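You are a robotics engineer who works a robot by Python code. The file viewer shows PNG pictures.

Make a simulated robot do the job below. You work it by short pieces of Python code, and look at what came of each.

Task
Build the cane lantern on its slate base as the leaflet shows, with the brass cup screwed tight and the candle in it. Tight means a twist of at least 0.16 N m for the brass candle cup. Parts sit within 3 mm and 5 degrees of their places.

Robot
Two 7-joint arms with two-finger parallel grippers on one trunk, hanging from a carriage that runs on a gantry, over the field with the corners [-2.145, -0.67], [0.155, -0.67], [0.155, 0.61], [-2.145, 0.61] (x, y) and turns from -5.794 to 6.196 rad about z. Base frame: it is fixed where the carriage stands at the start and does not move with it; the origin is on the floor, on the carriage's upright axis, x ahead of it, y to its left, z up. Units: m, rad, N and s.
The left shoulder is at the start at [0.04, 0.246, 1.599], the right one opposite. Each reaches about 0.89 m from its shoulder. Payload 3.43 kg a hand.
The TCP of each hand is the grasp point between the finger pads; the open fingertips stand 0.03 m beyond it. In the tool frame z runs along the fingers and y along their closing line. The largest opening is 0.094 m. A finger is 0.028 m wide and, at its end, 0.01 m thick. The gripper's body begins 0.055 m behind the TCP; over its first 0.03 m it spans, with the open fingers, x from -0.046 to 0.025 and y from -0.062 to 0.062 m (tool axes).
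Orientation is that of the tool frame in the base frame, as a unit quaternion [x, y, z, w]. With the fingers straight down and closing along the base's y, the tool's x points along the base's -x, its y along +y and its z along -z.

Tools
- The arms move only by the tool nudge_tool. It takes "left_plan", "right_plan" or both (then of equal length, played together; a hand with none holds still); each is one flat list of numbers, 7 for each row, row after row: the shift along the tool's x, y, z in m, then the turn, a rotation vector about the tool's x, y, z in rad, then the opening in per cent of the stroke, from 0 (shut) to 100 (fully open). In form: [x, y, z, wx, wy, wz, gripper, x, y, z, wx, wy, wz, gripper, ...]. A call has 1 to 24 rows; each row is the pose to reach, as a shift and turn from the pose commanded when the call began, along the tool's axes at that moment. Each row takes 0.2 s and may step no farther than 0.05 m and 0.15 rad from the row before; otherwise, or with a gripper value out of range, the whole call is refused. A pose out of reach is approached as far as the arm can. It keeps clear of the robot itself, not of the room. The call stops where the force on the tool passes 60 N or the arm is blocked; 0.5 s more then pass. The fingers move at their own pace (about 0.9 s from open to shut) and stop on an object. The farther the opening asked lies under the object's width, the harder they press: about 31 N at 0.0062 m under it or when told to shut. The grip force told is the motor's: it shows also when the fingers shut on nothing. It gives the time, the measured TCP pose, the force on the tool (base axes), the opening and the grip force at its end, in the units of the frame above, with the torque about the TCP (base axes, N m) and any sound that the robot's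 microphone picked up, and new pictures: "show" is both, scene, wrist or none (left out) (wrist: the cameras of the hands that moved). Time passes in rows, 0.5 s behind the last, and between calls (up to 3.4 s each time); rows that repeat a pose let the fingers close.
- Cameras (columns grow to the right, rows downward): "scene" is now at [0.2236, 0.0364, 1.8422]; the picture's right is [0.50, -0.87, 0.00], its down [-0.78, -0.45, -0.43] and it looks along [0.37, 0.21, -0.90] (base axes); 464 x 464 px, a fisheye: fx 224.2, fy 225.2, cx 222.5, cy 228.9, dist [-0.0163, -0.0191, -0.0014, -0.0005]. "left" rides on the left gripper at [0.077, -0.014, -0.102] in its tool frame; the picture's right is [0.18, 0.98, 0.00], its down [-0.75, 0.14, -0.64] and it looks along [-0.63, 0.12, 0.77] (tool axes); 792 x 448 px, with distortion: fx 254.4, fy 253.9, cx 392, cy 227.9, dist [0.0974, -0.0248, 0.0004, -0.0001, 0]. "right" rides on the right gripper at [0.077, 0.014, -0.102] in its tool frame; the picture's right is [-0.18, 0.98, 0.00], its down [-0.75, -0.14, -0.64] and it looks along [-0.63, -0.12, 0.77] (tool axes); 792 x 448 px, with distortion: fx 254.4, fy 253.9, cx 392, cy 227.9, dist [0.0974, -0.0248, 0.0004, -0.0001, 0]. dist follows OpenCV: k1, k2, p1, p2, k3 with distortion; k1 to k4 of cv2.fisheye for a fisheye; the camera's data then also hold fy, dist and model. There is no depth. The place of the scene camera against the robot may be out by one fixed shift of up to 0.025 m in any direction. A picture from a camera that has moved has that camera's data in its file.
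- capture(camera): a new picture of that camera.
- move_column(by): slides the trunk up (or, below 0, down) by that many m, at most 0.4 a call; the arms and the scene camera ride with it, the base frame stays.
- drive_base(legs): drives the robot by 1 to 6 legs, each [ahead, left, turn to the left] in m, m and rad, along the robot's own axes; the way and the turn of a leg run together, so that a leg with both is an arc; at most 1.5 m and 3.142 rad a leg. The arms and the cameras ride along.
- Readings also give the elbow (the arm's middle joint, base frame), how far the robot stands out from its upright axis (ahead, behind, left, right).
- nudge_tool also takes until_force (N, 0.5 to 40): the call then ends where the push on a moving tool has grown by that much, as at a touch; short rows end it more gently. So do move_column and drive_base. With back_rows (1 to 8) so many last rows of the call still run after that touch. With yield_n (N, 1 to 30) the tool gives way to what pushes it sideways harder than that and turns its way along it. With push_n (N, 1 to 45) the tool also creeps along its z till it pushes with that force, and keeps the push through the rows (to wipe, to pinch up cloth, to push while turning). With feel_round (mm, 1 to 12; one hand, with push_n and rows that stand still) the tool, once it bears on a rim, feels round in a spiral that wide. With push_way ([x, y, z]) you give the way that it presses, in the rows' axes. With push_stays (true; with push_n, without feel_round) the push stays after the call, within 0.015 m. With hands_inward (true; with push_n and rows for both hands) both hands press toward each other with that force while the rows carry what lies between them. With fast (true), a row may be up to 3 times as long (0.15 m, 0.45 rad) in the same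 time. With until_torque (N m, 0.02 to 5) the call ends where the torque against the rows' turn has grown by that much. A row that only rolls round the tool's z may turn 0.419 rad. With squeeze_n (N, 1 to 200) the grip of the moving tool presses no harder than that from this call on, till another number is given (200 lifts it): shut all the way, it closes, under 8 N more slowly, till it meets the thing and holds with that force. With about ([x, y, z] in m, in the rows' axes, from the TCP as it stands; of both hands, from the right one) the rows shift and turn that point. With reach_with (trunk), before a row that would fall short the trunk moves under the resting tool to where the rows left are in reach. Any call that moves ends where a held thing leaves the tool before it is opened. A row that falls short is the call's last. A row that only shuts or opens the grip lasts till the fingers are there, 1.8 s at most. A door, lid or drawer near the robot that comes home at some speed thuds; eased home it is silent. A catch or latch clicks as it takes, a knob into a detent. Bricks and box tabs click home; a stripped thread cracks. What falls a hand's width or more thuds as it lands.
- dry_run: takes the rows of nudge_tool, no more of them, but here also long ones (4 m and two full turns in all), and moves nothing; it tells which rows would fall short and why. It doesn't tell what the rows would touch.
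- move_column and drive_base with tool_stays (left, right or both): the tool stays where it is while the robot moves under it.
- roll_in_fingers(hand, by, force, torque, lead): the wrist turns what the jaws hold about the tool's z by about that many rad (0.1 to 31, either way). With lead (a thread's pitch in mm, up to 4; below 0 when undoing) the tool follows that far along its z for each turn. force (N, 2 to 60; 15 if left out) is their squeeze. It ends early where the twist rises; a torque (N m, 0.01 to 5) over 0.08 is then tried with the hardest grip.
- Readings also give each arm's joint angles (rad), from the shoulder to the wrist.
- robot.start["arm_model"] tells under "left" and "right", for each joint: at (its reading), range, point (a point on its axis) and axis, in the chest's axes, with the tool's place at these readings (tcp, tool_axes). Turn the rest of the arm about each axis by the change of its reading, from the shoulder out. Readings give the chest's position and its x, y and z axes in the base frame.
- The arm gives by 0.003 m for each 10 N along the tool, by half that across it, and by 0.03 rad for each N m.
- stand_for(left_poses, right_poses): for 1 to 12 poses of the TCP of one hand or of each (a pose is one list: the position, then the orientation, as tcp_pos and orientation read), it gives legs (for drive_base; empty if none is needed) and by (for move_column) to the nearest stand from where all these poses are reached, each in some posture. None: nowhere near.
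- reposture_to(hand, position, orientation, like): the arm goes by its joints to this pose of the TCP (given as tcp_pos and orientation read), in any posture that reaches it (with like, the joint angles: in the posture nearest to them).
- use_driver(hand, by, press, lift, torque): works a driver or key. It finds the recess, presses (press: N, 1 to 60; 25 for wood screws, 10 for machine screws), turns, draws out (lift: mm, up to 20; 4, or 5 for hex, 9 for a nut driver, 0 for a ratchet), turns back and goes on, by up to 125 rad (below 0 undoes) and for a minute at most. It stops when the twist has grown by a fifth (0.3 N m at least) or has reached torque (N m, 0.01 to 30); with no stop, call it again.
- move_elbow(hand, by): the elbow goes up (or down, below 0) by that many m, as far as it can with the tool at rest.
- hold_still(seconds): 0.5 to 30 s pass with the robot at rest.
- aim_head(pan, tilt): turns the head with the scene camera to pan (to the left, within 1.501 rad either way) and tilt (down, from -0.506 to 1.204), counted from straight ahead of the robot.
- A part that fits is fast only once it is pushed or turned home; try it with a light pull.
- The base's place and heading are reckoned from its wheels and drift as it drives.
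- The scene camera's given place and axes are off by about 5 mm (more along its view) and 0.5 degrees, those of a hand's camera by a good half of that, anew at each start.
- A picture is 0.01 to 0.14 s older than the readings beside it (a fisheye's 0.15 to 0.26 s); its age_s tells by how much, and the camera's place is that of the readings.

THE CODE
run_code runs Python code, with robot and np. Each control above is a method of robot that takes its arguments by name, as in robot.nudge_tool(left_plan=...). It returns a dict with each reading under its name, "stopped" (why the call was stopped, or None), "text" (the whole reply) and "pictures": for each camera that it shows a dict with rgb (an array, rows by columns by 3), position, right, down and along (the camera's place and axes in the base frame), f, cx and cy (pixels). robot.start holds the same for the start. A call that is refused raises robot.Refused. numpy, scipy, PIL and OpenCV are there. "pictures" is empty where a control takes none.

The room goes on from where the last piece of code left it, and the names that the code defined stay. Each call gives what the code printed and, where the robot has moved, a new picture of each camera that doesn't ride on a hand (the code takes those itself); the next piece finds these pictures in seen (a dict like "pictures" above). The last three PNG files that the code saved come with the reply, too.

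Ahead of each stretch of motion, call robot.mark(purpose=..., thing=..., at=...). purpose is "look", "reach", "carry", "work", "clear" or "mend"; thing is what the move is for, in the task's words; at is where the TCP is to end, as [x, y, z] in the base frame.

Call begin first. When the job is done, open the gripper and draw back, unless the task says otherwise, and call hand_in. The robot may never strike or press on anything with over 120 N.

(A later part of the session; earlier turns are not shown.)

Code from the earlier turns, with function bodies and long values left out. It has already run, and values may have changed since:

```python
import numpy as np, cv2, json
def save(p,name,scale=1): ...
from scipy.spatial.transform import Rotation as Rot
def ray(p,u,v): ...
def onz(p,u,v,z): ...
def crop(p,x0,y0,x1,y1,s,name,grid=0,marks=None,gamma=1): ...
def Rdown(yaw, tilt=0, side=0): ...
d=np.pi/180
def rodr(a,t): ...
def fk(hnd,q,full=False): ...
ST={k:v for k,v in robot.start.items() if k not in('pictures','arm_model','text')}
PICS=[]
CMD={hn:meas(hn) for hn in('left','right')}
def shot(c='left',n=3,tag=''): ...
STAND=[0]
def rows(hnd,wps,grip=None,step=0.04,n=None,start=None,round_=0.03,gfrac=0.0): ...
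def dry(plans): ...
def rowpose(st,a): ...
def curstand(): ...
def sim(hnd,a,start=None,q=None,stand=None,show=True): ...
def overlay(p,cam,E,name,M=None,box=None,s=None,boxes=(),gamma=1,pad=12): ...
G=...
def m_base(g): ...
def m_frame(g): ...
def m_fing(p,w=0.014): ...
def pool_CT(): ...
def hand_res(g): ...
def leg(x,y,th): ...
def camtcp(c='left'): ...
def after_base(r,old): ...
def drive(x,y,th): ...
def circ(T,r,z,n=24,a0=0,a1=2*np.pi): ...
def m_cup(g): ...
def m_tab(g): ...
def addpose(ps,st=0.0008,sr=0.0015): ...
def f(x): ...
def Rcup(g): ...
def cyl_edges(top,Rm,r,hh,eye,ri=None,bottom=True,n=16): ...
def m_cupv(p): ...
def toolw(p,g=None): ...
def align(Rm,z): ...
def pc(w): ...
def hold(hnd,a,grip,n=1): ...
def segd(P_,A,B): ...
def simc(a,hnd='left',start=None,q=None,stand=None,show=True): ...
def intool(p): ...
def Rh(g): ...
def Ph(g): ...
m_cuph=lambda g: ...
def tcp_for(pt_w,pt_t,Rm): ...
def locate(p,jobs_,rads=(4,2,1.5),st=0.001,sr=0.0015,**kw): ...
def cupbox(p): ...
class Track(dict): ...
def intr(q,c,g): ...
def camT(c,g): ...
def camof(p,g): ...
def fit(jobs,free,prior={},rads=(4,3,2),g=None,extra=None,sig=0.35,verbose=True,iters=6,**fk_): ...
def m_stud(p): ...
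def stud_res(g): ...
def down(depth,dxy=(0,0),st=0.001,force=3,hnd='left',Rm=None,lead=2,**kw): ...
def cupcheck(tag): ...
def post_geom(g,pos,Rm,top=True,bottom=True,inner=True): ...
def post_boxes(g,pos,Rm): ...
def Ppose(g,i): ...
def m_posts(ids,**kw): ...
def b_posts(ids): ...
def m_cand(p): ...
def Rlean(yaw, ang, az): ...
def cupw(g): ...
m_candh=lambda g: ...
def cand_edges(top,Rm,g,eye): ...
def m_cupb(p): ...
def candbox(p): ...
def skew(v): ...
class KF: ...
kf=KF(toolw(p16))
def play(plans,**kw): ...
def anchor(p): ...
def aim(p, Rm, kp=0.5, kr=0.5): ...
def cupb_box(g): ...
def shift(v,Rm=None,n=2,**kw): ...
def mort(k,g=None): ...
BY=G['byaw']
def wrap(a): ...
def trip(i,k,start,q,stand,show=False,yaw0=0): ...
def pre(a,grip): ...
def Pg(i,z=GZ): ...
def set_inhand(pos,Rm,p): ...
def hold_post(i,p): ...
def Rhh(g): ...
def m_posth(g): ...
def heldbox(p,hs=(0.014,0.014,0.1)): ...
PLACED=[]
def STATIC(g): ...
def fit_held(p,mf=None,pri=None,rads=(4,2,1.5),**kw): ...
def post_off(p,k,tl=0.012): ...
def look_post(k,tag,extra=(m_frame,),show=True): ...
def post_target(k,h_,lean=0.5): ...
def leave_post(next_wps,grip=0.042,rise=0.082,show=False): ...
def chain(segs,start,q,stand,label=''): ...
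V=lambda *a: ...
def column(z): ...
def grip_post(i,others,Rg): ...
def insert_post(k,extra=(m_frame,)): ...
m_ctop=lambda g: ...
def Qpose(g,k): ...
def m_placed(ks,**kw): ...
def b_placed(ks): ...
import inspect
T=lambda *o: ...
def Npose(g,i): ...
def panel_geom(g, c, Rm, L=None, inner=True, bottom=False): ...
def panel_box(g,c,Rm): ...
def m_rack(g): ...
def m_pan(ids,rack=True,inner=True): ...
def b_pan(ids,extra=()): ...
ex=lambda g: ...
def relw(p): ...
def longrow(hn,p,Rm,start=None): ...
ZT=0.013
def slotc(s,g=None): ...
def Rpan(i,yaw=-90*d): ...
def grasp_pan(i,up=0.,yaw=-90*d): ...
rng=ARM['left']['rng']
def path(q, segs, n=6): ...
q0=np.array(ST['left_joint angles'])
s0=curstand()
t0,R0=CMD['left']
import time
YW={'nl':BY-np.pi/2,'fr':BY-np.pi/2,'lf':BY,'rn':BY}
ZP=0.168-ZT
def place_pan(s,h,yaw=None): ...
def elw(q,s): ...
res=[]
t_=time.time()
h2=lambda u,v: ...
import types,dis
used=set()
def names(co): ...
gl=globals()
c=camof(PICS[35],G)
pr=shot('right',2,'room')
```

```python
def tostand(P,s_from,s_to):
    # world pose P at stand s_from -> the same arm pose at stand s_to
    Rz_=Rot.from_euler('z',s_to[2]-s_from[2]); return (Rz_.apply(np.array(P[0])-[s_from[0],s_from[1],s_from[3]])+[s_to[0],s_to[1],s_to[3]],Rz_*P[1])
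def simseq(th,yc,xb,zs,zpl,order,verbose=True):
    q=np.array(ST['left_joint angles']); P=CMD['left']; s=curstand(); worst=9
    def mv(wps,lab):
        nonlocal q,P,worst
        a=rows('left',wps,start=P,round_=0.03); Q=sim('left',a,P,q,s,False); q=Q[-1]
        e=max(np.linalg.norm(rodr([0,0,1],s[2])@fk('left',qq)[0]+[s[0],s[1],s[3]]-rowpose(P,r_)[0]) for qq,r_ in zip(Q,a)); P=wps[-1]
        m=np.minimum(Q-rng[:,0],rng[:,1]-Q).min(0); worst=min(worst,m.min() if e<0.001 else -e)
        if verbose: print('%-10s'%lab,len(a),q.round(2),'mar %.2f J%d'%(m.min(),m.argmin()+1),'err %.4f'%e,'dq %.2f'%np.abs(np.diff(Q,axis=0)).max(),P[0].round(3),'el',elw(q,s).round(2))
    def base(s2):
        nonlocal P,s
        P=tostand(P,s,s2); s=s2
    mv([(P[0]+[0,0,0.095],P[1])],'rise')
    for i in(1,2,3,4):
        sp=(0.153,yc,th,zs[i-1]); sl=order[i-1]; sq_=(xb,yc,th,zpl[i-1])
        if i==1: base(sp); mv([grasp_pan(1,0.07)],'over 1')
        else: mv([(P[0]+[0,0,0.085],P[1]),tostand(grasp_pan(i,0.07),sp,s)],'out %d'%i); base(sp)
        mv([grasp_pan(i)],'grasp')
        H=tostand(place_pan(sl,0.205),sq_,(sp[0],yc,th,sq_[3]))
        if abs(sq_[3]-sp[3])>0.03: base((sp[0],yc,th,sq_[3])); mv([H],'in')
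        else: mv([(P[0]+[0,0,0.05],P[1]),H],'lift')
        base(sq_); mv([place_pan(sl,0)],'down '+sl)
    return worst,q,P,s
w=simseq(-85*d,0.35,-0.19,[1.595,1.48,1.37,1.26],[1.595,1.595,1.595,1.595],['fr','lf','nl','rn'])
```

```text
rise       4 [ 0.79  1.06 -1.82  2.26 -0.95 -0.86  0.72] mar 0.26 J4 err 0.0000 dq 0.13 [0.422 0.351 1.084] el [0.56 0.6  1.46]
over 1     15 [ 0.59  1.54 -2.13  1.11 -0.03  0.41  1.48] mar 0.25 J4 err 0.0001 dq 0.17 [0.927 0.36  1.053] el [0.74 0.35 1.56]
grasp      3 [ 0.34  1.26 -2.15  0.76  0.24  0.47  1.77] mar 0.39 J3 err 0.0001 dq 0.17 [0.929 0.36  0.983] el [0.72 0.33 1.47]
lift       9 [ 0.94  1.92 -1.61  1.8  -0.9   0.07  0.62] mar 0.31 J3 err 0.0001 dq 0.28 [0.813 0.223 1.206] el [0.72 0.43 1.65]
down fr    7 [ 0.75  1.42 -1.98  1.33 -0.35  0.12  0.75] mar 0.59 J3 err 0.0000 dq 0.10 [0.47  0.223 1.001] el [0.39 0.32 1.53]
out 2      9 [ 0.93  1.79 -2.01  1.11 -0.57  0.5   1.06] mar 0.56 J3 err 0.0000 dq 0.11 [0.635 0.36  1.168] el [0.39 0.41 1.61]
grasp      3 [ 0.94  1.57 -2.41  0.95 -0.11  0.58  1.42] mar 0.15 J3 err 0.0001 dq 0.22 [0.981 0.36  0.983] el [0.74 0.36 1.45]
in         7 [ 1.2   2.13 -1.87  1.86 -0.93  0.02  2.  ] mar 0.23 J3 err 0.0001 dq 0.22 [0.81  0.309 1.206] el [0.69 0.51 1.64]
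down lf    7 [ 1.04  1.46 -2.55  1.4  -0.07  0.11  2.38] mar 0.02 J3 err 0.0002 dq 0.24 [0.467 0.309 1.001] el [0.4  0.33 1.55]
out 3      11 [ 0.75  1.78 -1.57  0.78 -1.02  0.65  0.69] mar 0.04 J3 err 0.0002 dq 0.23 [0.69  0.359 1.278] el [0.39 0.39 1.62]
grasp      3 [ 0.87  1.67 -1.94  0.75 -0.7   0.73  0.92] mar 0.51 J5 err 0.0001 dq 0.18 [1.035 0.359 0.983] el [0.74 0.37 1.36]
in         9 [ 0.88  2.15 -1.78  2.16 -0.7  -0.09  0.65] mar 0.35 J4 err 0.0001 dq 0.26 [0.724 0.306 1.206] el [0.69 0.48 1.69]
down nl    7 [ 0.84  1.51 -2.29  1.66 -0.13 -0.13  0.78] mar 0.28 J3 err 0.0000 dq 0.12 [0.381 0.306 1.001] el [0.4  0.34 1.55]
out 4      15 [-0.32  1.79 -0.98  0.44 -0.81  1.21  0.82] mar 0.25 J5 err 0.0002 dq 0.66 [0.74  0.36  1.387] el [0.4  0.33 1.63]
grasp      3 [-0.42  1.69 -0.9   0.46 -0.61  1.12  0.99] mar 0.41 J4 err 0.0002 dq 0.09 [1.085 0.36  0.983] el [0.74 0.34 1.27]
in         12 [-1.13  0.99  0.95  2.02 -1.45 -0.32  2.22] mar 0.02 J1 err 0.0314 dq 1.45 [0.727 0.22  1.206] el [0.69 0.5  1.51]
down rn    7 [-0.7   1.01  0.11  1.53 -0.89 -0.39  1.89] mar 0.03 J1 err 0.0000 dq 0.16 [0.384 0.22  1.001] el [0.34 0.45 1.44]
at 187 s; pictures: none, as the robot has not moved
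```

```python
t_=time.time()
for th,yc in((-70,0.31),(-78,0.35),(-78,0.42),(-92,0.38),(-92,0.33)):
    print('---',th,yc)
    w=simseq(th*d,yc,-0.19,[1.595,1.48,1.37,1.25],[1.595,1.595,1.595,1.595],['fr','rn','lf','nl'])
print(time.time()-t_)
```

```text
3 [ 0.84  1.49 -1.97  0.9  -0.5   0.52  1.12] mar 0.59 J3 err 0.0000 dq 0.15 [0.981 0.36  0.983] el [0.74 0.4  1.43]
in         9 [ 1.16  1.78 -1.67  2.03 -1.08 -0.14  2.39] mar 0.38 J5 err 0.0001 dq 0.20 [0.727 0.22  1.206] el [0.72 0.47 1.61]
down rn    7 [ 0.9   1.34 -1.98  1.55 -0.5  -0.13  2.35] mar 0.44 J5 err 0.0000 dq 0.11 [0.384 0.22  1.001] el [0.39 0.36 1.52]
out 3      13 [ 1.08  1.49 -1.34  0.39 -1.41  0.22  0.28] mar 0.06 J5 err 0.0002 dq 0.36 [0.69  0.359 1.278] el [0.4  0.38 1.57]
grasp      3 [ 0.91  1.36 -1.59  0.3  -1.17  0.57  0.43] mar 0.10 J5 err 0.0001 dq 0.18 [1.035 0.359 0.983] el [0.74 0.35 1.31]
in         7 [ 0.89  1.05 -1.76  0.05 -1.45  0.82  1.15] mar 0.02 J4 err 0.1309 dq 0.57 [0.81  0.309 1.206] el [0.71 0.28 1.47]
down lf    7 [ 0.36  0.9  -0.29  0.05 -1.14 -0.19  0.87] mar 0.02 J4 err 0.1260 dq 0.95 [0.467 0.309 1.001] el [0.33 0.31 1.4 ]
out 4      14 [ 1.09  1.44  0.49  0.1  -0.92 -1.58 -0.74] mar 0.02 J4 err 0.0808 dq 0.44 [0.74  0.36  1.397] el [0.4  0.39 1.61]
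grasp      3 [ 0.76  1.39  0.69  0.06 -0.77 -1.41 -0.87] mar 0.02 J4 err 0.0000 dq 0.21 [1.085 0.36  0.983] el [0.74 0.39 1.24]
in         11 [ 0.43  1.04  0.72  0.05 -1.45 -1.26 -0.81] mar 0.02 J4 err 0.1853 dq 0.59 [0.724 0.306 1.206] el [0.72 0.34 1.47]
down nl    7 [ 0.41  0.81 -0.69  0.05 -1.17  0.12 -0.5 ] mar 0.02 J4 err 0.1796 dq 1.18 [0.381 0.306 1.001] el [0.31 0.29 1.38]
--- -78 0.42
rise       4 [ 0.79  1.06 -1.82  2.26 -0.95 -0.86  0.72] mar 0.26 J4 err 0.0000 dq 0.13 [0.422 0.351 1.084] el [0.56 0.6  1.46]
over 1     14 [ 0.75  1.41 -1.8   1.03 -0.56  0.32  1.19] mar 0.26 J4 err 0.0000 dq 0.18 [0.927 0.36  1.053] el [0.74 0.45 1.53]
grasp      3 [ 0.6   1.16 -1.83  0.69 -0.4   0.46  1.28] mar 0.66 J4 err 0.0001 dq 0.16 [0.929 0.36  0.983] el [0.71 0.41 1.46]
lift       9 [ 1.19  1.57 -1.58  1.61 -1.18 -0.01  0.64] mar 0.29 J5 err 0.0001 dq 0.18 [0.813 0.223 1.206] el [0.74 0.47 1.58]
down fr    7 [ 0.86  1.18 -1.79  1.13 -0.66  0.1   0.63] mar 0.34 J5 err 0.0000 dq 0.11 [0.47  0.223 1.001] el [0.38 0.38 1.49]
out 2      9 [ 1.02  1.55 -1.71  0.98 -0.94  0.33  0.91] mar 0.53 J5 err 0.0000 dq 0.12 [0.635 0.36  1.168] el [0.4  0.47 1.57]
grasp      3 [ 0.86  1.38 -1.81  0.8  -0.71  0.46  1.03] mar 0.59 J5 err 0.0000 dq 0.12 [0.981 0.36  0.983] el [0.74 0.44 1.41]
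in         9 [ 1.12  1.59 -1.54  1.9  -1.17 -0.12  2.46] mar 0.29 J5 err 0.0001 dq 0.21 [0.727 0.22  1.206] el [0.74 0.48 1.59]
down rn    7 [ 0.83  1.22 -1.76  1.42 -0.66 -0.12  2.35] mar 0.34 J5 err 0.0000 dq 0.10 [0.384 0.22  1.001] el [0.38 0.39 1.49]
out 3      13 [ 1.42  1.3  -1.85  0.26 -1.39  0.39  0.36] mar 0.08 J5 err 0.0001 dq 0.42 [0.69  0.359 1.278] el [0.4  0.39 1.57]
grasp      3 [ 1.16  1.25 -1.96  0.29 -1.11  0.67  0.61] mar 0.14 J5 err 0.0001 dq 0.14 [1.035 0.359 0.983] el [0.73 0.38 1.31]
in         7 [ 0.83  1.8  -1.41  1.79 -0.98  0.03  2.19] mar 0.24 J5 err 0.0001 dq 0.45 [0.81  0.309 1.206] el [0.73 0.53 1.63]
down lf    7 [ 0.63  1.35 -1.66  1.3  -0.54  0.05  2.17] mar 0.53 J5 err 0.0000 dq 0.10 [0.467 0.309 1.001] el [0.39 0.44 1.51]
out 4      14 [-1.12  1.97 -0.21  0.34 -0.82  1.28  0.95] mar 0.03 J1 err 0.0001 dq 1.43 [0.74  0.36  1.397] el [0.39 0.37 1.62]
grasp      3 [-1.13  1.92 -0.21  0.5  -0.51  1.14  1.23] mar 0.02 J1 err 0.0001 dq 0.15 [1.085 0.36  0.983] el [0.74 0.39 1.27]
in         11 [ 0.27  1.89 -1.03  2.09 -0.78 -0.06  0.89] mar 0.22 J1 err 0.0001 dq 0.44 [0.724 0.306 1.206] el [0.72 0.51 1.68]
down nl    7 [ 0.16  1.36 -1.12  1.57 -0.61 -0.2   0.64] mar 0.46 J4 err 0.0000 dq 0.10 [0.381 0.306 1.001] el [0.38 0.47 1.5 ]
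--- -92 0.38
rise       4 [ 0.79  1.06 -1.82  2.26 -0.95 -0.86  0.72] mar 0.26 J4 err 0.0000 dq 0.13 [0.422 0.351 1.084] el [0.56 0.6  1.46]
over 1     15 [ 0.49  1.51 -2.31  1.07  0.26  0.4   1.76] mar 0.24 J4 err 0.0001 dq 0.23 [0.927 0.36  1.053] el [0.73 0.32 1.55]
grasp      3 [ 0.14  1.2  -2.25  0.64  0.53  0.42  2.12] mar 0.24 J3 err 0.0001 dq 0.21 [0.929 0.36  0.983] el [0.7  0.32 1.45]
lift       9 [ 0.83  2.01 -1.65  1.8  -0.77  0.13  0.68] mar 0.10 J3 err 0.0001 dq 0.41 [0.813 0.223 1.206] el [0.72 0.41 1.67]
down fr    7 [ 0.72  1.46 -2.07  1.32 -0.22  0.16  0.87] mar 0.49 J3 err 0.0000 dq 0.11 [0.47  0.223 1.001] el [0.39 0.29 1.54]
out 2      9 [ 0.94  1.85 -2.19  1.12 -0.39  0.56  1.21] mar 0.37 J3 err 0.0000 dq 0.12 [0.635 0.36  1.168] el [0.39 0.39 1.62]
grasp      3 [ 0.62  1.51 -2.54  0.89  0.41  0.56  1.9 ] mar 0.02 J3 err 0.0002 dq 0.41 [0.981 0.36  0.983] el [0.73 0.32 1.43]
in         9 [ 1.02  2.06 -1.74  2.07 -0.86 -0.08  2.38] mar 0.09 J3 err 0.0000 dq 0.29 [0.727 0.22  1.206] el [0.72 0.44 1.66]
down rn    7 [ 0.9   1.48 -2.23  1.59 -0.24 -0.08  2.5 ] mar 0.33 J3 err 0.0000 dq 0.12 [0.384 0.22  1.001] el [0.39 0.29 1.55]
out 3      13 [ 0.68  1.89 -1.83  0.91 -0.63  0.8   1.02] mar 0.35 J3 err 0.0001 dq 0.16 [0.69  0.359 1.278] el [0.39 0.38 1.65]
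grasp      3 [ 0.93  1.75 -2.24  0.81 -0.4   0.81  1.18] mar 0.33 J3 err 0.0001 dq 0.19 [1.035 0.359 0.983] el [0.74 0.36 1.38]
in         7 [ 1.11  2.21 -1.91  1.85 -0.81  0.08  2.05] mar 0.36 J2 err 0.0002 dq 0.22 [0.81  0.309 1.206] el [0.69 0.49 1.67]
down lf    7 [ 0.9   1.48 -2.55  1.39  0.07  0.12  2.51] mar 0.02 J3 err 0.0001 dq 0.27 [0.467 0.309 1.001] el [0.39 0.3  1.54]
out 4      14 [ 0.24  1.85 -1.62  0.53 -0.61  1.22  1.01] mar 0.04 J3 err 0.0001 dq 0.23 [0.74  0.36  1.397] el [0.39 0.34 1.65]
grasp      3 [ 0.5   1.71 -1.86  0.45 -0.55  1.16  1.04] mar 0.41 J4 err 0.0001 dq 0.12 [1.085 0.36  0.983] el [0.74 0.34 1.26]
in         11 [ 0.79  2.21 -1.85  2.15 -0.56 -0.05  0.69] mar 0.32 J2 err 0.0000 dq 0.31 [0.724 0.306 1.206] el [0.69 0.45 1.71]
down nl    7 [ 0.83  1.52 -2.39  1.65 -0.01 -0.11  0.88] mar 0.17 J3 err 0.0000 dq 0.14 [0.381 0.306 1.001] el [0.39 0.31 1.55]
--- -92 0.33
rise       4 [ 0.79  1.06 -1.82  2.26 -0.95 -0.86  0.72] mar 0.26 J4 err 0.0000 dq 0.13 [0.422 0.351 1.084] el [0.56 0.6  1.46]
over 1     16 [ 0.33  1.44 -2.43  1.    0.55  0.35  1.94] mar 0.14 J3 err 0.0002 dq 0.29 [0.927 0.36  1.053] el [0.73 0.27 1.53]
grasp      3 [-0.1   1.11 -2.23  0.46  0.72  0.37  2.29] mar 0.15 J3 err 0.0000 dq 0.25 [0.929 0.36  0.983] el [0.69 0.31 1.43]
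lift       9 [ 0.63  2.09 -1.68  1.86 -0.54  0.17  0.69] mar 0.02 J3 err 0.0001 dq 0.47 [0.813 0.223 1.206] el [0.71 0.36 1.71]
down fr    7 [ 0.58  1.5  -2.06  1.37 -0.09  0.14  0.87] mar 0.50 J3 err 0.0000 dq 0.11 [0.47  0.223 1.001] el [0.39 0.25 1.54]
out 2      9 [ 0.85  1.86 -2.34  1.12 -0.12  0.61  1.34] mar 0.23 J3 err 0.0001 dq 0.13 [0.635 0.36  1.168] el [0.39 0.34 1.63]
grasp      3 [ 0.12  1.39 -2.45  0.69  0.83  0.42  2.25] mar 0.03 J3 err 0.0002 dq 0.78 [0.981 0.36  0.983] el [0.73 0.28 1.4 ]
in         9 [ 0.74  2.14 -1.73  2.13 -0.6  -0.04  2.35] mar 0.03 J3 err 0.0001 dq 0.47 [0.727 0.22  1.206] el [0.7  0.38 1.71]
down rn    7 [ 0.69  1.52 -2.14  1.63 -0.13 -0.1   2.46] mar 0.41 J4 err 0.0000 dq 0.11 [0.384 0.22  1.001] el [0.39 0.26 1.55]
out 3      13 [ 0.58  1.93 -2.04  0.96 -0.21  0.87  1.28] mar 0.45 J3 err 0.0001 dq 0.16 [0.69  0.359 1.278] el [0.38 0.33 1.66]
grasp      3 [ 0.95  1.78 -2.47  0.82 -0.09  0.85  1.37] mar 0.09 J3 err 0.0001 dq 0.21 [1.035 0.359 0.983] el [0.73 0.33 1.38]
in         7 [ 0.8   2.22 -1.95  1.88 -0.49  0.16  2.08] mar 0.29 J3 err 0.0001 dq 0.23 [0.81  0.309 1.206] el [0.69 0.41 1.71]
down lf    7 [ 0.74  1.47 -2.55  1.38  0.24  0.11  2.53] mar 0.02 J3 err 0.0001 dq 0.24 [0.467 0.309 1.001] el [0.39 0.25 1.54]
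out 4      14 [ 0.44  1.91 -1.94  0.62 -0.26  1.22  1.24] mar 0.04 J3 err 0.0001 dq 0.21 [0.74  0.36  1.397] el [0.38 0.32 1.67]
grasp      3 [ 0.74  1.79 -2.23  0.53 -0.23  1.16  1.26] mar 0.34 J3 err 0.0001 dq 0.14 [1.085 0.36  0.983] el [0.74 0.32 1.27]
in         11 [ 0.36  2.2  -1.85  2.17 -0.13 -0.01  0.69] mar 0.33 J2 err 0.0001 dq 0.28 [0.724 0.306 1.206] el [0.69 0.34 1.75]
down nl    7 [ 0.4   1.53 -2.11  1.65  0.13 -0.12  0.86] mar 0.38 J4 err 0.0000 dq 0.11 [0.381 0.306 1.001] el [0.39 0.27 1.55]
11.198299646377563
at 187 s; pictures: none, as the robot has not moved
```

```python
w=simseq(-90*d,0.385,-0.19,[1.595,1.48,1.37,1.255],[1.595,1.595,1.595,1.595],['fr','rn','lf','nl'],verbose=False); print(w[0])
t,Rt=CMD['left']
robot.mark(purpose='clear',thing='post',at=[float(x) for x in t+[0,0,0.1]])
play({'left':np.array([[0,0,0,0,0,0,pc(0.040)]])})
a=rows('left',[(t+[0,0,0.1],Rt)],grip=pc(0.040))
if 'every row' in dry({'left':a})['text']:
    play({'left':a}); pa=shot('left',5,'posts done'); save(pa,'a.png',2)
```

```text
-0.185006648526562
t 187.7 stopped None tcp [0.4222 0.3501 0.9885] yaw -132.97 z [ 0.0008 -0.0018 -1.    ] F [0.2, -0.1, 0.0] M [0.0, 0.0, -0.02] open 0.0402 0.1 q [ 0.68  0.95 -1.9   1.96 -0.6  -0.81  0.43]
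every row is in reach
t 188.9 stopped None tcp [0.4204 0.3512 1.0885] yaw -132.97 z [ 0.0016 -0.0037 -1.    ] F [-0.2, -0.3, -0.5] M [-0.01, -0.01, -0.02] open 0.0402 0.1 q [ 0.78  1.07 -1.8   2.28 -0.98 -0.86  0.74]
at 189 s; pictures: scene, a.png
```

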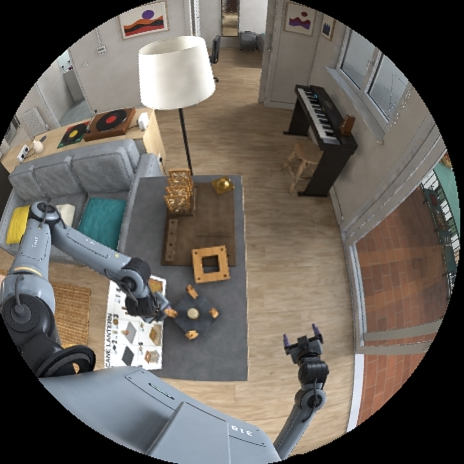

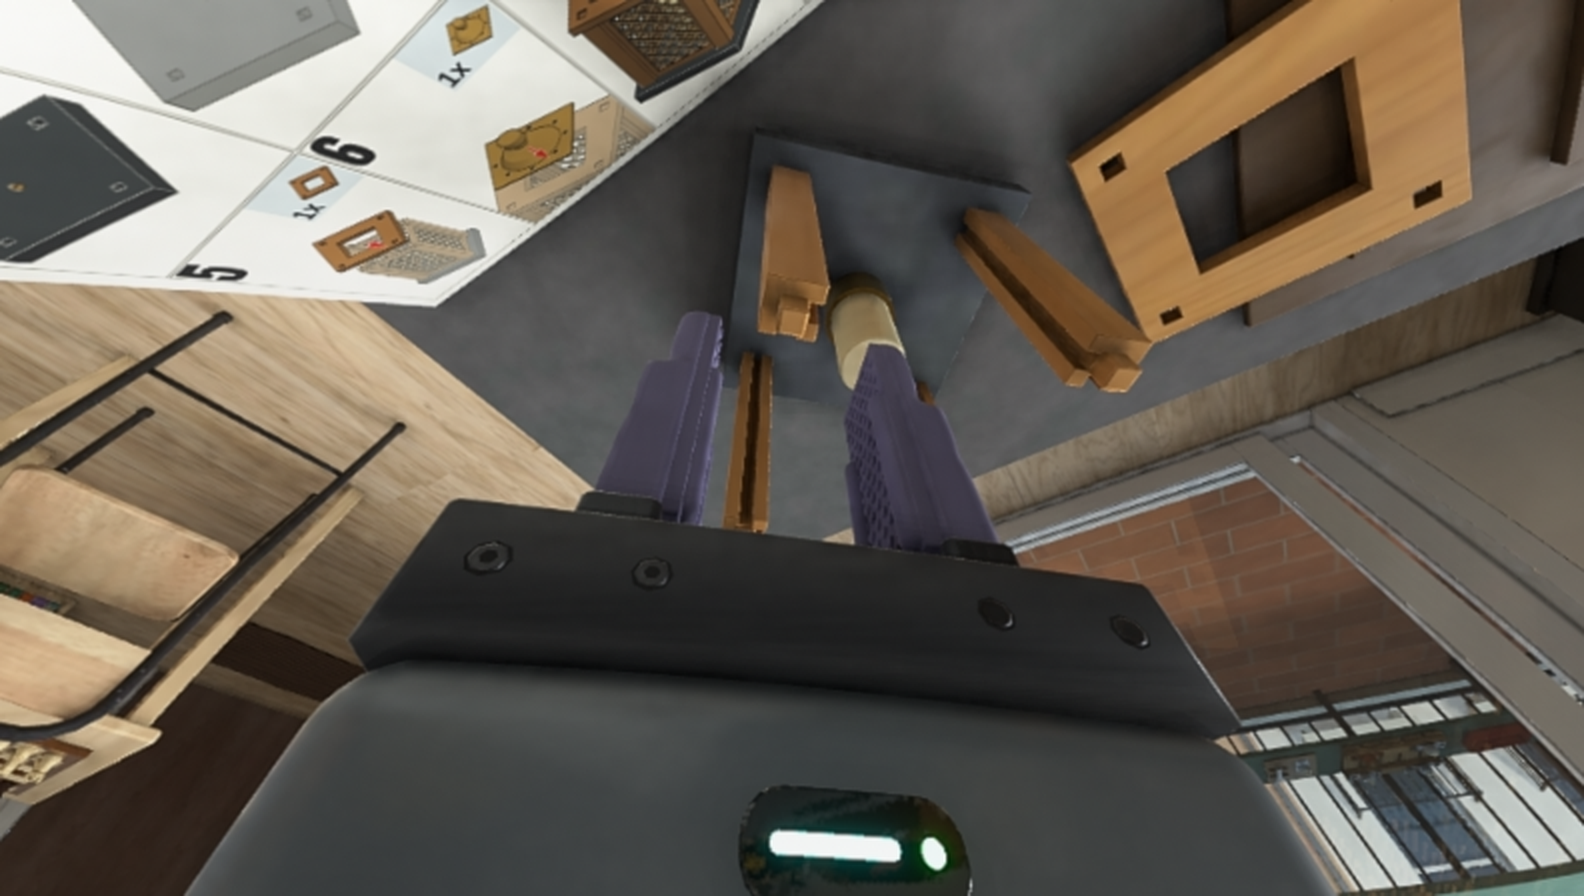

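```python
src=inspect.getsource(simseq).replace("    mv([(P[0]+[0,0,0.095],P[1])],'rise')\n","").replace("'dq %.2f'%","'J4min %.2f'%Q[:,3].min(),'dq %.2f'%")
exec(src)
for th,yc in((-90,0.385),(-90,0.36),(-92,0.37)):
    print('---',th,yc); w=simseq(th*d,yc,-0.19,[1.595,1.48,1.37,1.255],[1.595,1.595,1.595,1.595],['fr','rn','lf','nl'])
jb=[(pa,m_base,b_placed(PLACED)),(pa,m_frame),(pa,m_placed(PLACED),b_placed(PLACED))]
pk,pp=addpose([pa],0.0012,0.0025); Ms,sd=fit(jb,pk,pp,rads=(4,2,1.5),thr=3); anchor(pa)
overlay(pa,camof(pa,G),m_placed(PLACED)(G),'a.png',Ms[2],boxes=b_placed(PLACED)(G),gamma=0.7)
```

```text
--- -90 0.385
over 1     15 [ 0.53  1.54 -2.19  1.1   0.1   0.41  1.64] mar 0.24 J4 err 0.0001 J4min 1.10 dq 0.19 [0.927 0.36  1.053] el [0.74 0.34 1.55]
grasp      3 [ 0.24  1.24 -2.19  0.71  0.38  0.45  1.96] mar 0.33 J3 err 0.0002 J4min 0.71 dq 0.19 [0.929 0.36  0.983] el [0.71 0.33 1.46]
lift       9 [ 0.87  1.96 -1.61  1.79 -0.84  0.11  0.67] mar 0.23 J3 err 0.0001 J4min 0.83 dq 0.33 [0.813 0.223 1.206] el [0.72 0.42 1.66]
down fr    7 [ 0.72  1.44 -2.    1.31 -0.3   0.15  0.83] mar 0.57 J3 err 0.0000 J4min 1.31 dq 0.10 [0.47  0.223 1.001] el [0.39 0.31 1.53]
out 2      9 [ 0.9   1.82 -2.09  1.12 -0.46  0.54  1.17] mar 0.48 J3 err 0.0000 J4min 1.12 dq 0.12 [0.635 0.36  1.168] el [0.39 0.4  1.62]
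grasp      3 [ 0.88  1.56 -2.55  0.94  0.12  0.59  1.65] mar 0.02 J3 err 0.0000 J4min 0.94 dq 0.28 [0.981 0.36  0.983] el [0.74 0.34 1.45]
in         9 [ 1.2   2.01 -1.8   2.05 -0.99 -0.11  2.37] mar 0.14 J3 err 0.0001 J4min 1.05 dq 0.25 [0.727 0.22  1.206] el [0.72 0.46 1.63]
down rn    7 [ 1.03  1.44 -2.33  1.58 -0.28 -0.08  2.5 ] mar 0.24 J3 err 0.0000 J4min 1.58 dq 0.13 [0.384 0.22  1.001] el [0.39 0.3  1.54]
out 3      13 [ 0.79  1.83 -1.73  0.82 -0.91  0.71  0.81] mar 0.26 J3 err 0.0001 J4min 0.82 dq 0.19 [0.69  0.359 1.278] el [0.39 0.39 1.63]
grasp      3 [ 0.99  1.72 -2.15  0.77 -0.6   0.77  1.03] mar 0.42 J3 err 0.0001 J4min 0.77 dq 0.20 [1.035 0.359 0.983] el [0.74 0.37 1.37]
in         7 [ 1.28  2.19 -1.92  1.84 -0.97  0.02  2.01] mar 0.38 J2 err 0.0001 J4min 0.89 dq 0.23 [0.81  0.309 1.206] el [0.69 0.51 1.63]
down lf    7 [ 0.98  1.47 -2.55  1.39 -0.01  0.13  2.47] mar 0.02 J3 err 0.0001 J4min 1.39 dq 0.26 [0.467 0.309 1.001] el [0.39 0.32 1.55]
out 4      14 [-0.01  1.79 -1.32  0.44 -0.76  1.22  0.89] mar 0.04 J3 err 0.0001 J4min 0.44 dq 0.33 [0.74  0.36  1.392] el [0.39 0.34 1.64]
grasp      3 [-0.01  1.65 -1.31  0.37 -0.66  1.17  0.96] mar 0.33 J4 err 0.0001 J4min 0.37 dq 0.07 [1.085 0.36  0.983] el [0.74 0.34 1.25]
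in         11 [ 0.47  1.11 -1.5   0.05 -1.45  1.02 -0.41] mar 0.02 J4 err 0.1850 J4min 0.05 dq 0.60 [0.724 0.306 1.206] el [0.69 0.26 1.44]
down nl    7 [ 0.1   0.89 -0.21  0.05 -1.21  0.04 -0.59] mar 0.02 J4 err 0.1794 J4min 0.05 dq 1.02 [0.381 0.306 1.001] el [0.32 0.29 1.38]
--- -90 0.36
over 1     15 [ 0.49  1.52 -2.27  1.08  0.23  0.41  1.7 ] mar 0.23 J4 err 0.0001 J4min 1.08 dq 0.22 [0.927 0.36  1.053] el [0.74 0.32 1.55]
grasp      3 [ 0.16  1.21 -2.23  0.67  0.49  0.43  2.04] mar 0.28 J3 err 0.0001 J4min 0.67 dq 0.20 [0.929 0.36  0.983] el [0.71 0.32 1.45]
lift       9 [ 0.82  2.01 -1.64  1.82 -0.76  0.12  0.66] mar 0.14 J3 err 0.0001 J4min 0.80 dq 0.38 [0.813 0.223 1.206] el [0.72 0.41 1.67]
down fr    7 [ 0.7   1.46 -2.04  1.34 -0.23  0.14  0.83] mar 0.52 J3 err 0.0000 J4min 1.34 dq 0.11 [0.47  0.223 1.001] el [0.39 0.29 1.54]
out 2      9 [ 0.91  1.84 -2.16  1.12 -0.39  0.56  1.19] mar 0.41 J3 err 0.0000 J4min 1.12 dq 0.12 [0.635 0.36  1.168] el [0.39 0.38 1.62]
grasp      3 [ 0.7   1.53 -2.55  0.91  0.33  0.57  1.8 ] mar 0.02 J3 err 0.0001 J4min 0.91 dq 0.33 [0.981 0.36  0.983] el [0.74 0.32 1.44]
in         9 [ 1.05  2.06 -1.76  2.09 -0.88 -0.09  2.35] mar 0.12 J3 err 0.0000 J4min 1.06 dq 0.28 [0.727 0.22  1.206] el [0.71 0.44 1.66]
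down rn    7 [ 0.93  1.47 -2.27  1.61 -0.24 -0.09  2.47] mar 0.30 J3 err 0.0000 J4min 1.61 dq 0.12 [0.384 0.22  1.001] el [0.39 0.29 1.55]
out 3      13 [ 0.69  1.88 -1.8   0.9  -0.7   0.78  0.95] mar 0.32 J3 err 0.0001 J4min 0.90 dq 0.17 [0.69  0.359 1.278] el [0.39 0.37 1.65]
grasp      3 [ 0.93  1.74 -2.19  0.8  -0.46  0.8   1.12] mar 0.37 J3 err 0.0001 J4min 0.80 dq 0.19 [1.035 0.359 0.983] el [0.74 0.36 1.38]
in         7 [ 1.14  2.21 -1.91  1.86 -0.84  0.06  2.01] mar 0.35 J2 err 0.0001 J4min 0.93 dq 0.22 [0.81  0.309 1.206] el [0.69 0.49 1.66]
down lf    7 [ 0.91  1.48 -2.55  1.4   0.06  0.12  2.47] mar 0.02 J3 err 0.0001 J4min 1.40 dq 0.27 [0.467 0.309 1.001] el [0.39 0.3  1.55]
out 4      14 [ 0.19  1.83 -1.54  0.52 -0.65  1.21  0.96] mar 0.04 J3 err 0.0001 J4min 0.52 dq 0.22 [0.74  0.36  1.392] el [0.39 0.33 1.65]
grasp      3 [ 0.42  1.67 -1.76  0.41 -0.61  1.16  0.98] mar 0.37 J4 err 0.0001 J4min 0.41 dq 0.11 [1.085 0.36  0.983] el [0.74 0.33 1.26]
in         11 [ 0.88  2.23 -1.88  2.16 -0.62 -0.07  0.64] mar 0.31 J2 err 0.0000 J4min 0.58 dq 0.32 [0.724 0.306 1.206] el [0.69 0.47 1.7 ]
down nl    7 [ 0.95  1.52 -2.52  1.66  0.   -0.12  0.86] mar 0.04 J3 err 0.0000 J4min 1.66 dq 0.15 [0.381 0.306 1.001] el [0.39 0.31 1.55]
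--- -92 0.37
over 1     16 [ 0.45  1.51 -2.31  1.06  0.31  0.4   1.79] mar 0.23 J4 err 0.0001 J4min 1.06 dq 0.23 [0.927 0.36  1.053] el [0.73 0.31 1.55]
grasp      3 [ 0.1   1.19 -2.24  0.62  0.56  0.41  2.14] mar 0.23 J3 err 0.0001 J4min 0.62 dq 0.21 [0.929 0.36  0.983] el [0.7  0.32 1.44]
lift       9 [ 0.79  2.03 -1.65  1.82 -0.72  0.14  0.68] mar 0.10 J3 err 0.0001 J4min 0.76 dq 0.42 [0.813 0.223 1.206] el [0.72 0.4  1.68]
down fr    7 [ 0.69  1.47 -2.07  1.33 -0.19  0.15  0.87] mar 0.50 J3 err 0.0000 J4min 1.33 dq 0.11 [0.47  0.223 1.001] el [0.39 0.28 1.54]
out 2      9 [ 0.91  1.86 -2.21  1.12 -0.34  0.57  1.23] mar 0.35 J3 err 0.0000 J4min 1.12 dq 0.12 [0.635 0.36  1.168] el [0.39 0.38 1.62]
grasp      3 [ 0.53  1.49 -2.54  0.86  0.51  0.54  1.97] mar 0.02 J3 err 0.0001 J4min 0.86 dq 0.48 [0.981 0.36  0.983] el [0.73 0.31 1.43]
in         9 [ 0.96  2.08 -1.73  2.09 -0.81 -0.07  2.38] mar 0.08 J3 err 0.0001 J4min 1.05 dq 0.31 [0.727 0.22  1.206] el [0.71 0.43 1.67]
down rn    7 [ 0.86  1.49 -2.21  1.6  -0.22 -0.09  2.49] mar 0.36 J3 err 0.0000 J4min 1.60 dq 0.12 [0.384 0.22  1.001] el [0.39 0.28 1.55]
out 3      13 [ 0.65  1.9  -1.87  0.93 -0.55  0.82  1.07] mar 0.38 J3 err 0.0001 J4min 0.93 dq 0.16 [0.69  0.359 1.278] el [0.39 0.37 1.66]
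grasp      3 [ 0.92  1.76 -2.27  0.82 -0.34  0.82  1.22] mar 0.30 J3 err 0.0002 J4min 0.82 dq 0.19 [1.035 0.359 0.983] el [0.74 0.35 1.38]
in         7 [ 1.05  2.22 -1.91  1.86 -0.75  0.1   2.05] mar 0.35 J2 err 0.0001 J4min 0.94 dq 0.22 [0.81  0.309 1.206] el [0.69 0.47 1.68]
down lf    7 [ 0.87  1.48 -2.54  1.39  0.1   0.12  2.51] mar 0.02 J3 err 0.0001 J4min 1.39 dq 0.27 [0.467 0.309 1.001] el [0.39 0.29 1.54]
out 4      14 [ 0.3   1.86 -1.69  0.57 -0.54  1.2   1.06] mar 0.04 J3 err 0.0001 J4min 0.57 dq 0.22 [0.74  0.36  1.392] el [0.39 0.33 1.66]
grasp      3 [ 0.58  1.73 -1.97  0.48 -0.47  1.15  1.11] mar 0.45 J4 err 0.0001 J4min 0.48 dq 0.13 [1.085 0.36  0.983] el [0.74 0.33 1.27]
in         11 [ 0.68  2.21 -1.83  2.16 -0.46 -0.04  0.7 ] mar 0.32 J2 err 0.0001 J4min 0.67 dq 0.30 [0.724 0.306 1.206] el [0.69 0.43 1.73]
down nl    7 [ 0.71  1.53 -2.29  1.66  0.02 -0.12  0.87] mar 0.27 J3 err 0.0000 J4min 1.66 dq 0.13 [0.381 0.306 1.001] el [0.39 0.3  1.55]
res [(61, 101, 0.14), (61, 332, 0.09), (61, 699, 0.3)]
innov [-1.3  0.3 -1.  -2.1 -2.2  4. ] err now [-1.   0.2 -0.6 -1.8 -1.9  3.8]
at 189 s; pictures: a.png
```

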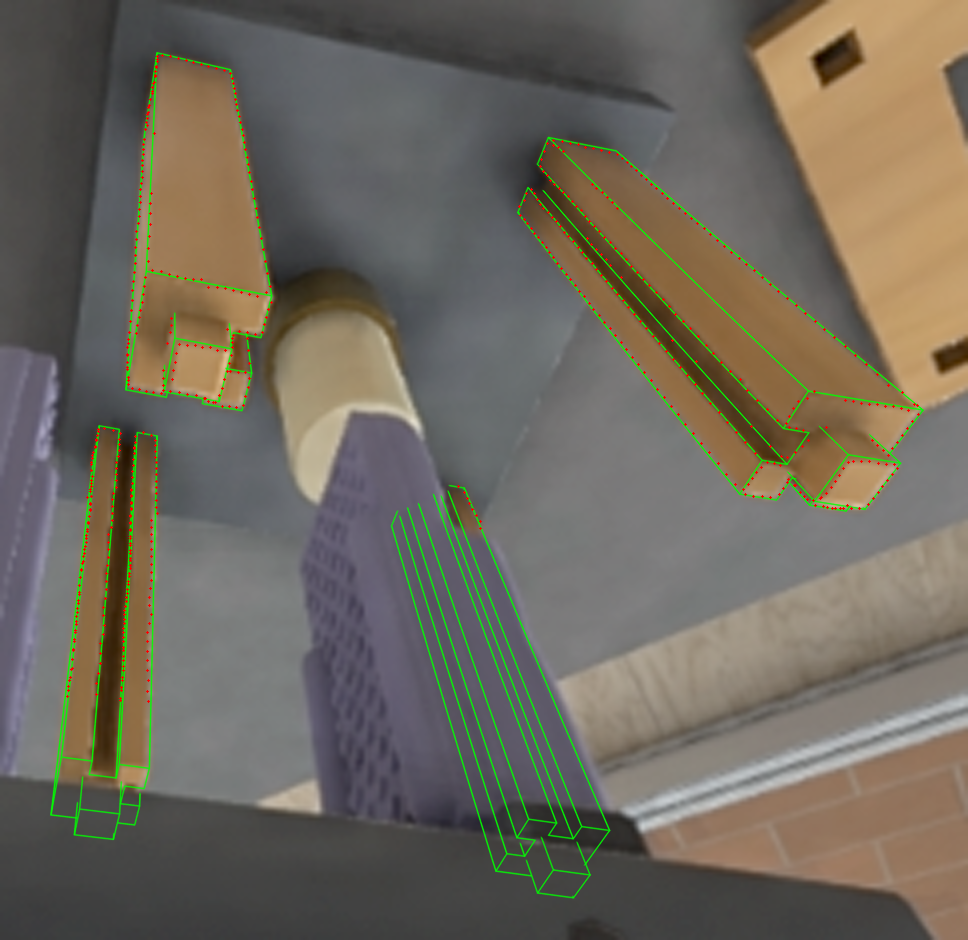

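```python
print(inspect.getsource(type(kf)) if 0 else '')
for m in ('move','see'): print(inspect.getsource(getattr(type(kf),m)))
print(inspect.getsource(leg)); print(np.sqrt(np.diag(kf.P)).round(4))
def drv(x,y,th):
    k=STAND[0]; r=drive(x,y,th); n=STAND[0]
    for c in 'xyt': G['s%d%s'%(n,c)]=G['s%d%s'%(k,c)]
    kf.p,kf.R=CMD['left']; kf.P[:6,:6]+=np.diag([0.006,0.006,0.001,0.001,0.001,0.01])**2
    return r
def reloc(p,jobs_,rads=(12,7,4,2,1.5),free=(),pri={},**kw):
    n=p['stand']; sk=['s%d%s'%(n,c) for c in 'xyt']; pk,pp=addpose([p],0.001,0.002)
    Ms,sd=fit([(p,)+tuple(j) if isinstance(j,tuple) else (p,j) for j in jobs_],sk+pk+list(free),{**dict(zip(sk,(0.008,0.008,0.012))),**pp,**pri},rads=rads,**kw)
    print('pose corr',np.round([G[k]*1000 for k in pk],1)); return Ms
S1=(0.153,0.35,-78*d,curstand()[3])
robot.mark(purpose='reach',thing='cane panel',at=[float(x) for x in grasp_pan(1)[0]])
r=drv(*S1[:3]); pb=shot('left',4,'after turn'); save(pb,'a.png',2)
```

```text
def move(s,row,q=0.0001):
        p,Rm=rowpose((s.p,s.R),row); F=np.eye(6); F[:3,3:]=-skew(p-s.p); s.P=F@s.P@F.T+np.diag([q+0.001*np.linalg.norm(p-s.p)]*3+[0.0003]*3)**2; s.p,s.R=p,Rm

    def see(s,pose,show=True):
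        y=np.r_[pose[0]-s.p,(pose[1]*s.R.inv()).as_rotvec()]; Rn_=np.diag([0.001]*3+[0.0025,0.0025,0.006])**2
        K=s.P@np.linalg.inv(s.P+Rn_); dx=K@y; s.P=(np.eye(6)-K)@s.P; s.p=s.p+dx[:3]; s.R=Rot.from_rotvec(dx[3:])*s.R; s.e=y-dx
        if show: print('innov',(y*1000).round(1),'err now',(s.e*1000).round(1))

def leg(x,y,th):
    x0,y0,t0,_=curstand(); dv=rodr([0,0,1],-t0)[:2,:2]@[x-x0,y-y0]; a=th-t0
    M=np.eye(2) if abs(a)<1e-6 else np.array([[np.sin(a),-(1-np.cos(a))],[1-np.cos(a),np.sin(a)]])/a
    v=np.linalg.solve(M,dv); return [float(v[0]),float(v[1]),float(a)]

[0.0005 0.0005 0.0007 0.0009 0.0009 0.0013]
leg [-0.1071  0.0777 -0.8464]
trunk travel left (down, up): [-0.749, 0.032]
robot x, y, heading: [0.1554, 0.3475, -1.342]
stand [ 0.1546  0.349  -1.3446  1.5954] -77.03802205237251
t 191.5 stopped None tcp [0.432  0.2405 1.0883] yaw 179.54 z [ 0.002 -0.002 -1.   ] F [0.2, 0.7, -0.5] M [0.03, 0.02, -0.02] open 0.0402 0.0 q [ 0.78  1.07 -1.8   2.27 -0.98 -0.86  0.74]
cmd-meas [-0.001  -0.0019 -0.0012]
at 191 s; pictures: scene, a.png
```

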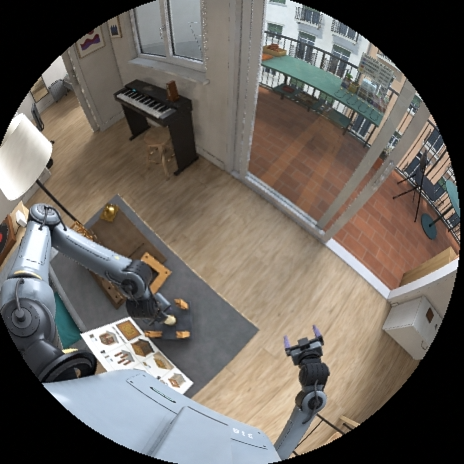

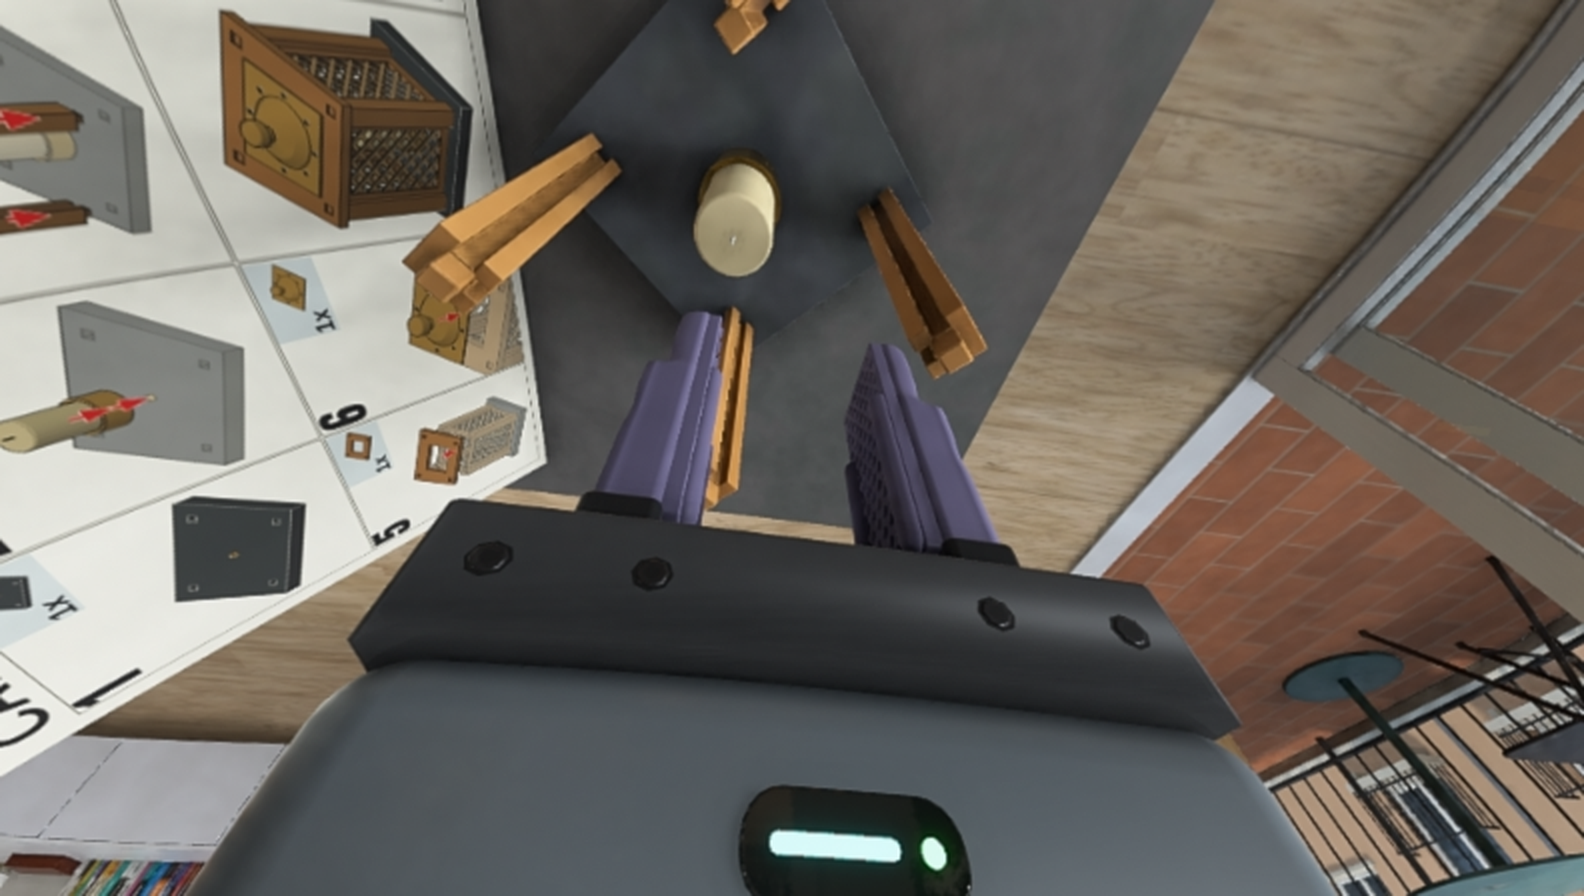

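```python
Ms=reloc(pb,[(m_base,b_placed(PLACED)),(m_placed(PLACED),b_placed(PLACED))],thr=3,rads=(6,4,2,1.5))
free=[k+c for k in PLACED for c in('x','y','w')]; pri={k+c:(0.,s_) for k in PLACED for c,s_ in(('x',0.0003),('y',0.0003),('w',0.015))}
pk,pp=addpose([pa,pb],0.001,0.002); sk=['s2x','s2y','s2t']
jb=[(pa,m_base,b_placed(PLACED)),(pa,m_frame),(pa,m_placed(PLACED),b_placed(PLACED)),(pb,m_base,b_placed(PLACED)),(pb,m_placed(PLACED),b_placed(PLACED))]
Ms,sd=fit(jb,free+pk+sk+['pg','pa','pt','ptl','pL'],{**pri,**pp,**dict(zip(sk,(0.008,0.008,0.012))),'pg':0.0003,'pa':0.0002,'pt':0.0002,'ptl':0.001,'pL':0.0005},rads=(2,1.5,1.2),thr=3); anchor(pb)
overlay(pb,camof(pb,G),m_placed(PLACED)(G)+m_base(G),'a.png',np.r_[Ms[3],Ms[4]],boxes=b_placed(PLACED)(G),gamma=0.7)
crop(pb,195,105,265,165,14,'b.png',gamma=0.8); crop(pb,450,140,505,195,14,'c.png',gamma=0.8)
```

```text
s2x=-0.0017(0.0010) s2y=-0.0012(0.0010) s2t=0.0036(0.0020)
res [(62, 92, 0.3), (62, 964, 0.29)]
pose corr [-0.  -0.  -0.   0.2 -0.4  0.1]
farx=-0.0001(0.0001) fary=-0.0003(0.0001) farw=-0.0042(0.0044) rightx=0.0003(0.0001) righty=0.0001(0.0001) rightw=0.0200(0.0060) nearx=-0.0002(0.0001) neary=0.0002(0.0001) nearw=0.0237(0.0062) leftx=-0.0001(0.0001) lefty=0.0000(0.0001) leftw=-0.0113(0.0027) s2x=-0.0016(0.0010) s2y=-0.0012(0.0010) s2t=0.0022(0.0021) pg=0.0035(0.0000) pa=0.0109(0.0000) pt=0.0047(0.0000) ptl=0.0111(0.0001) pL=0.1700(0.0002)
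res [(61, 106, 0.15), (61, 331, 0.07), (61, 689, 0.2), (62, 95, 0.22), (62, 907, 0.19)]
innov [-0.7  1.6  0.7 -0.4 -1.6  3.5] err now [-0.   0.   0.3 -0.3 -1.3  0.9]
at 191 s; pictures: a.png, b.png, c.png
```

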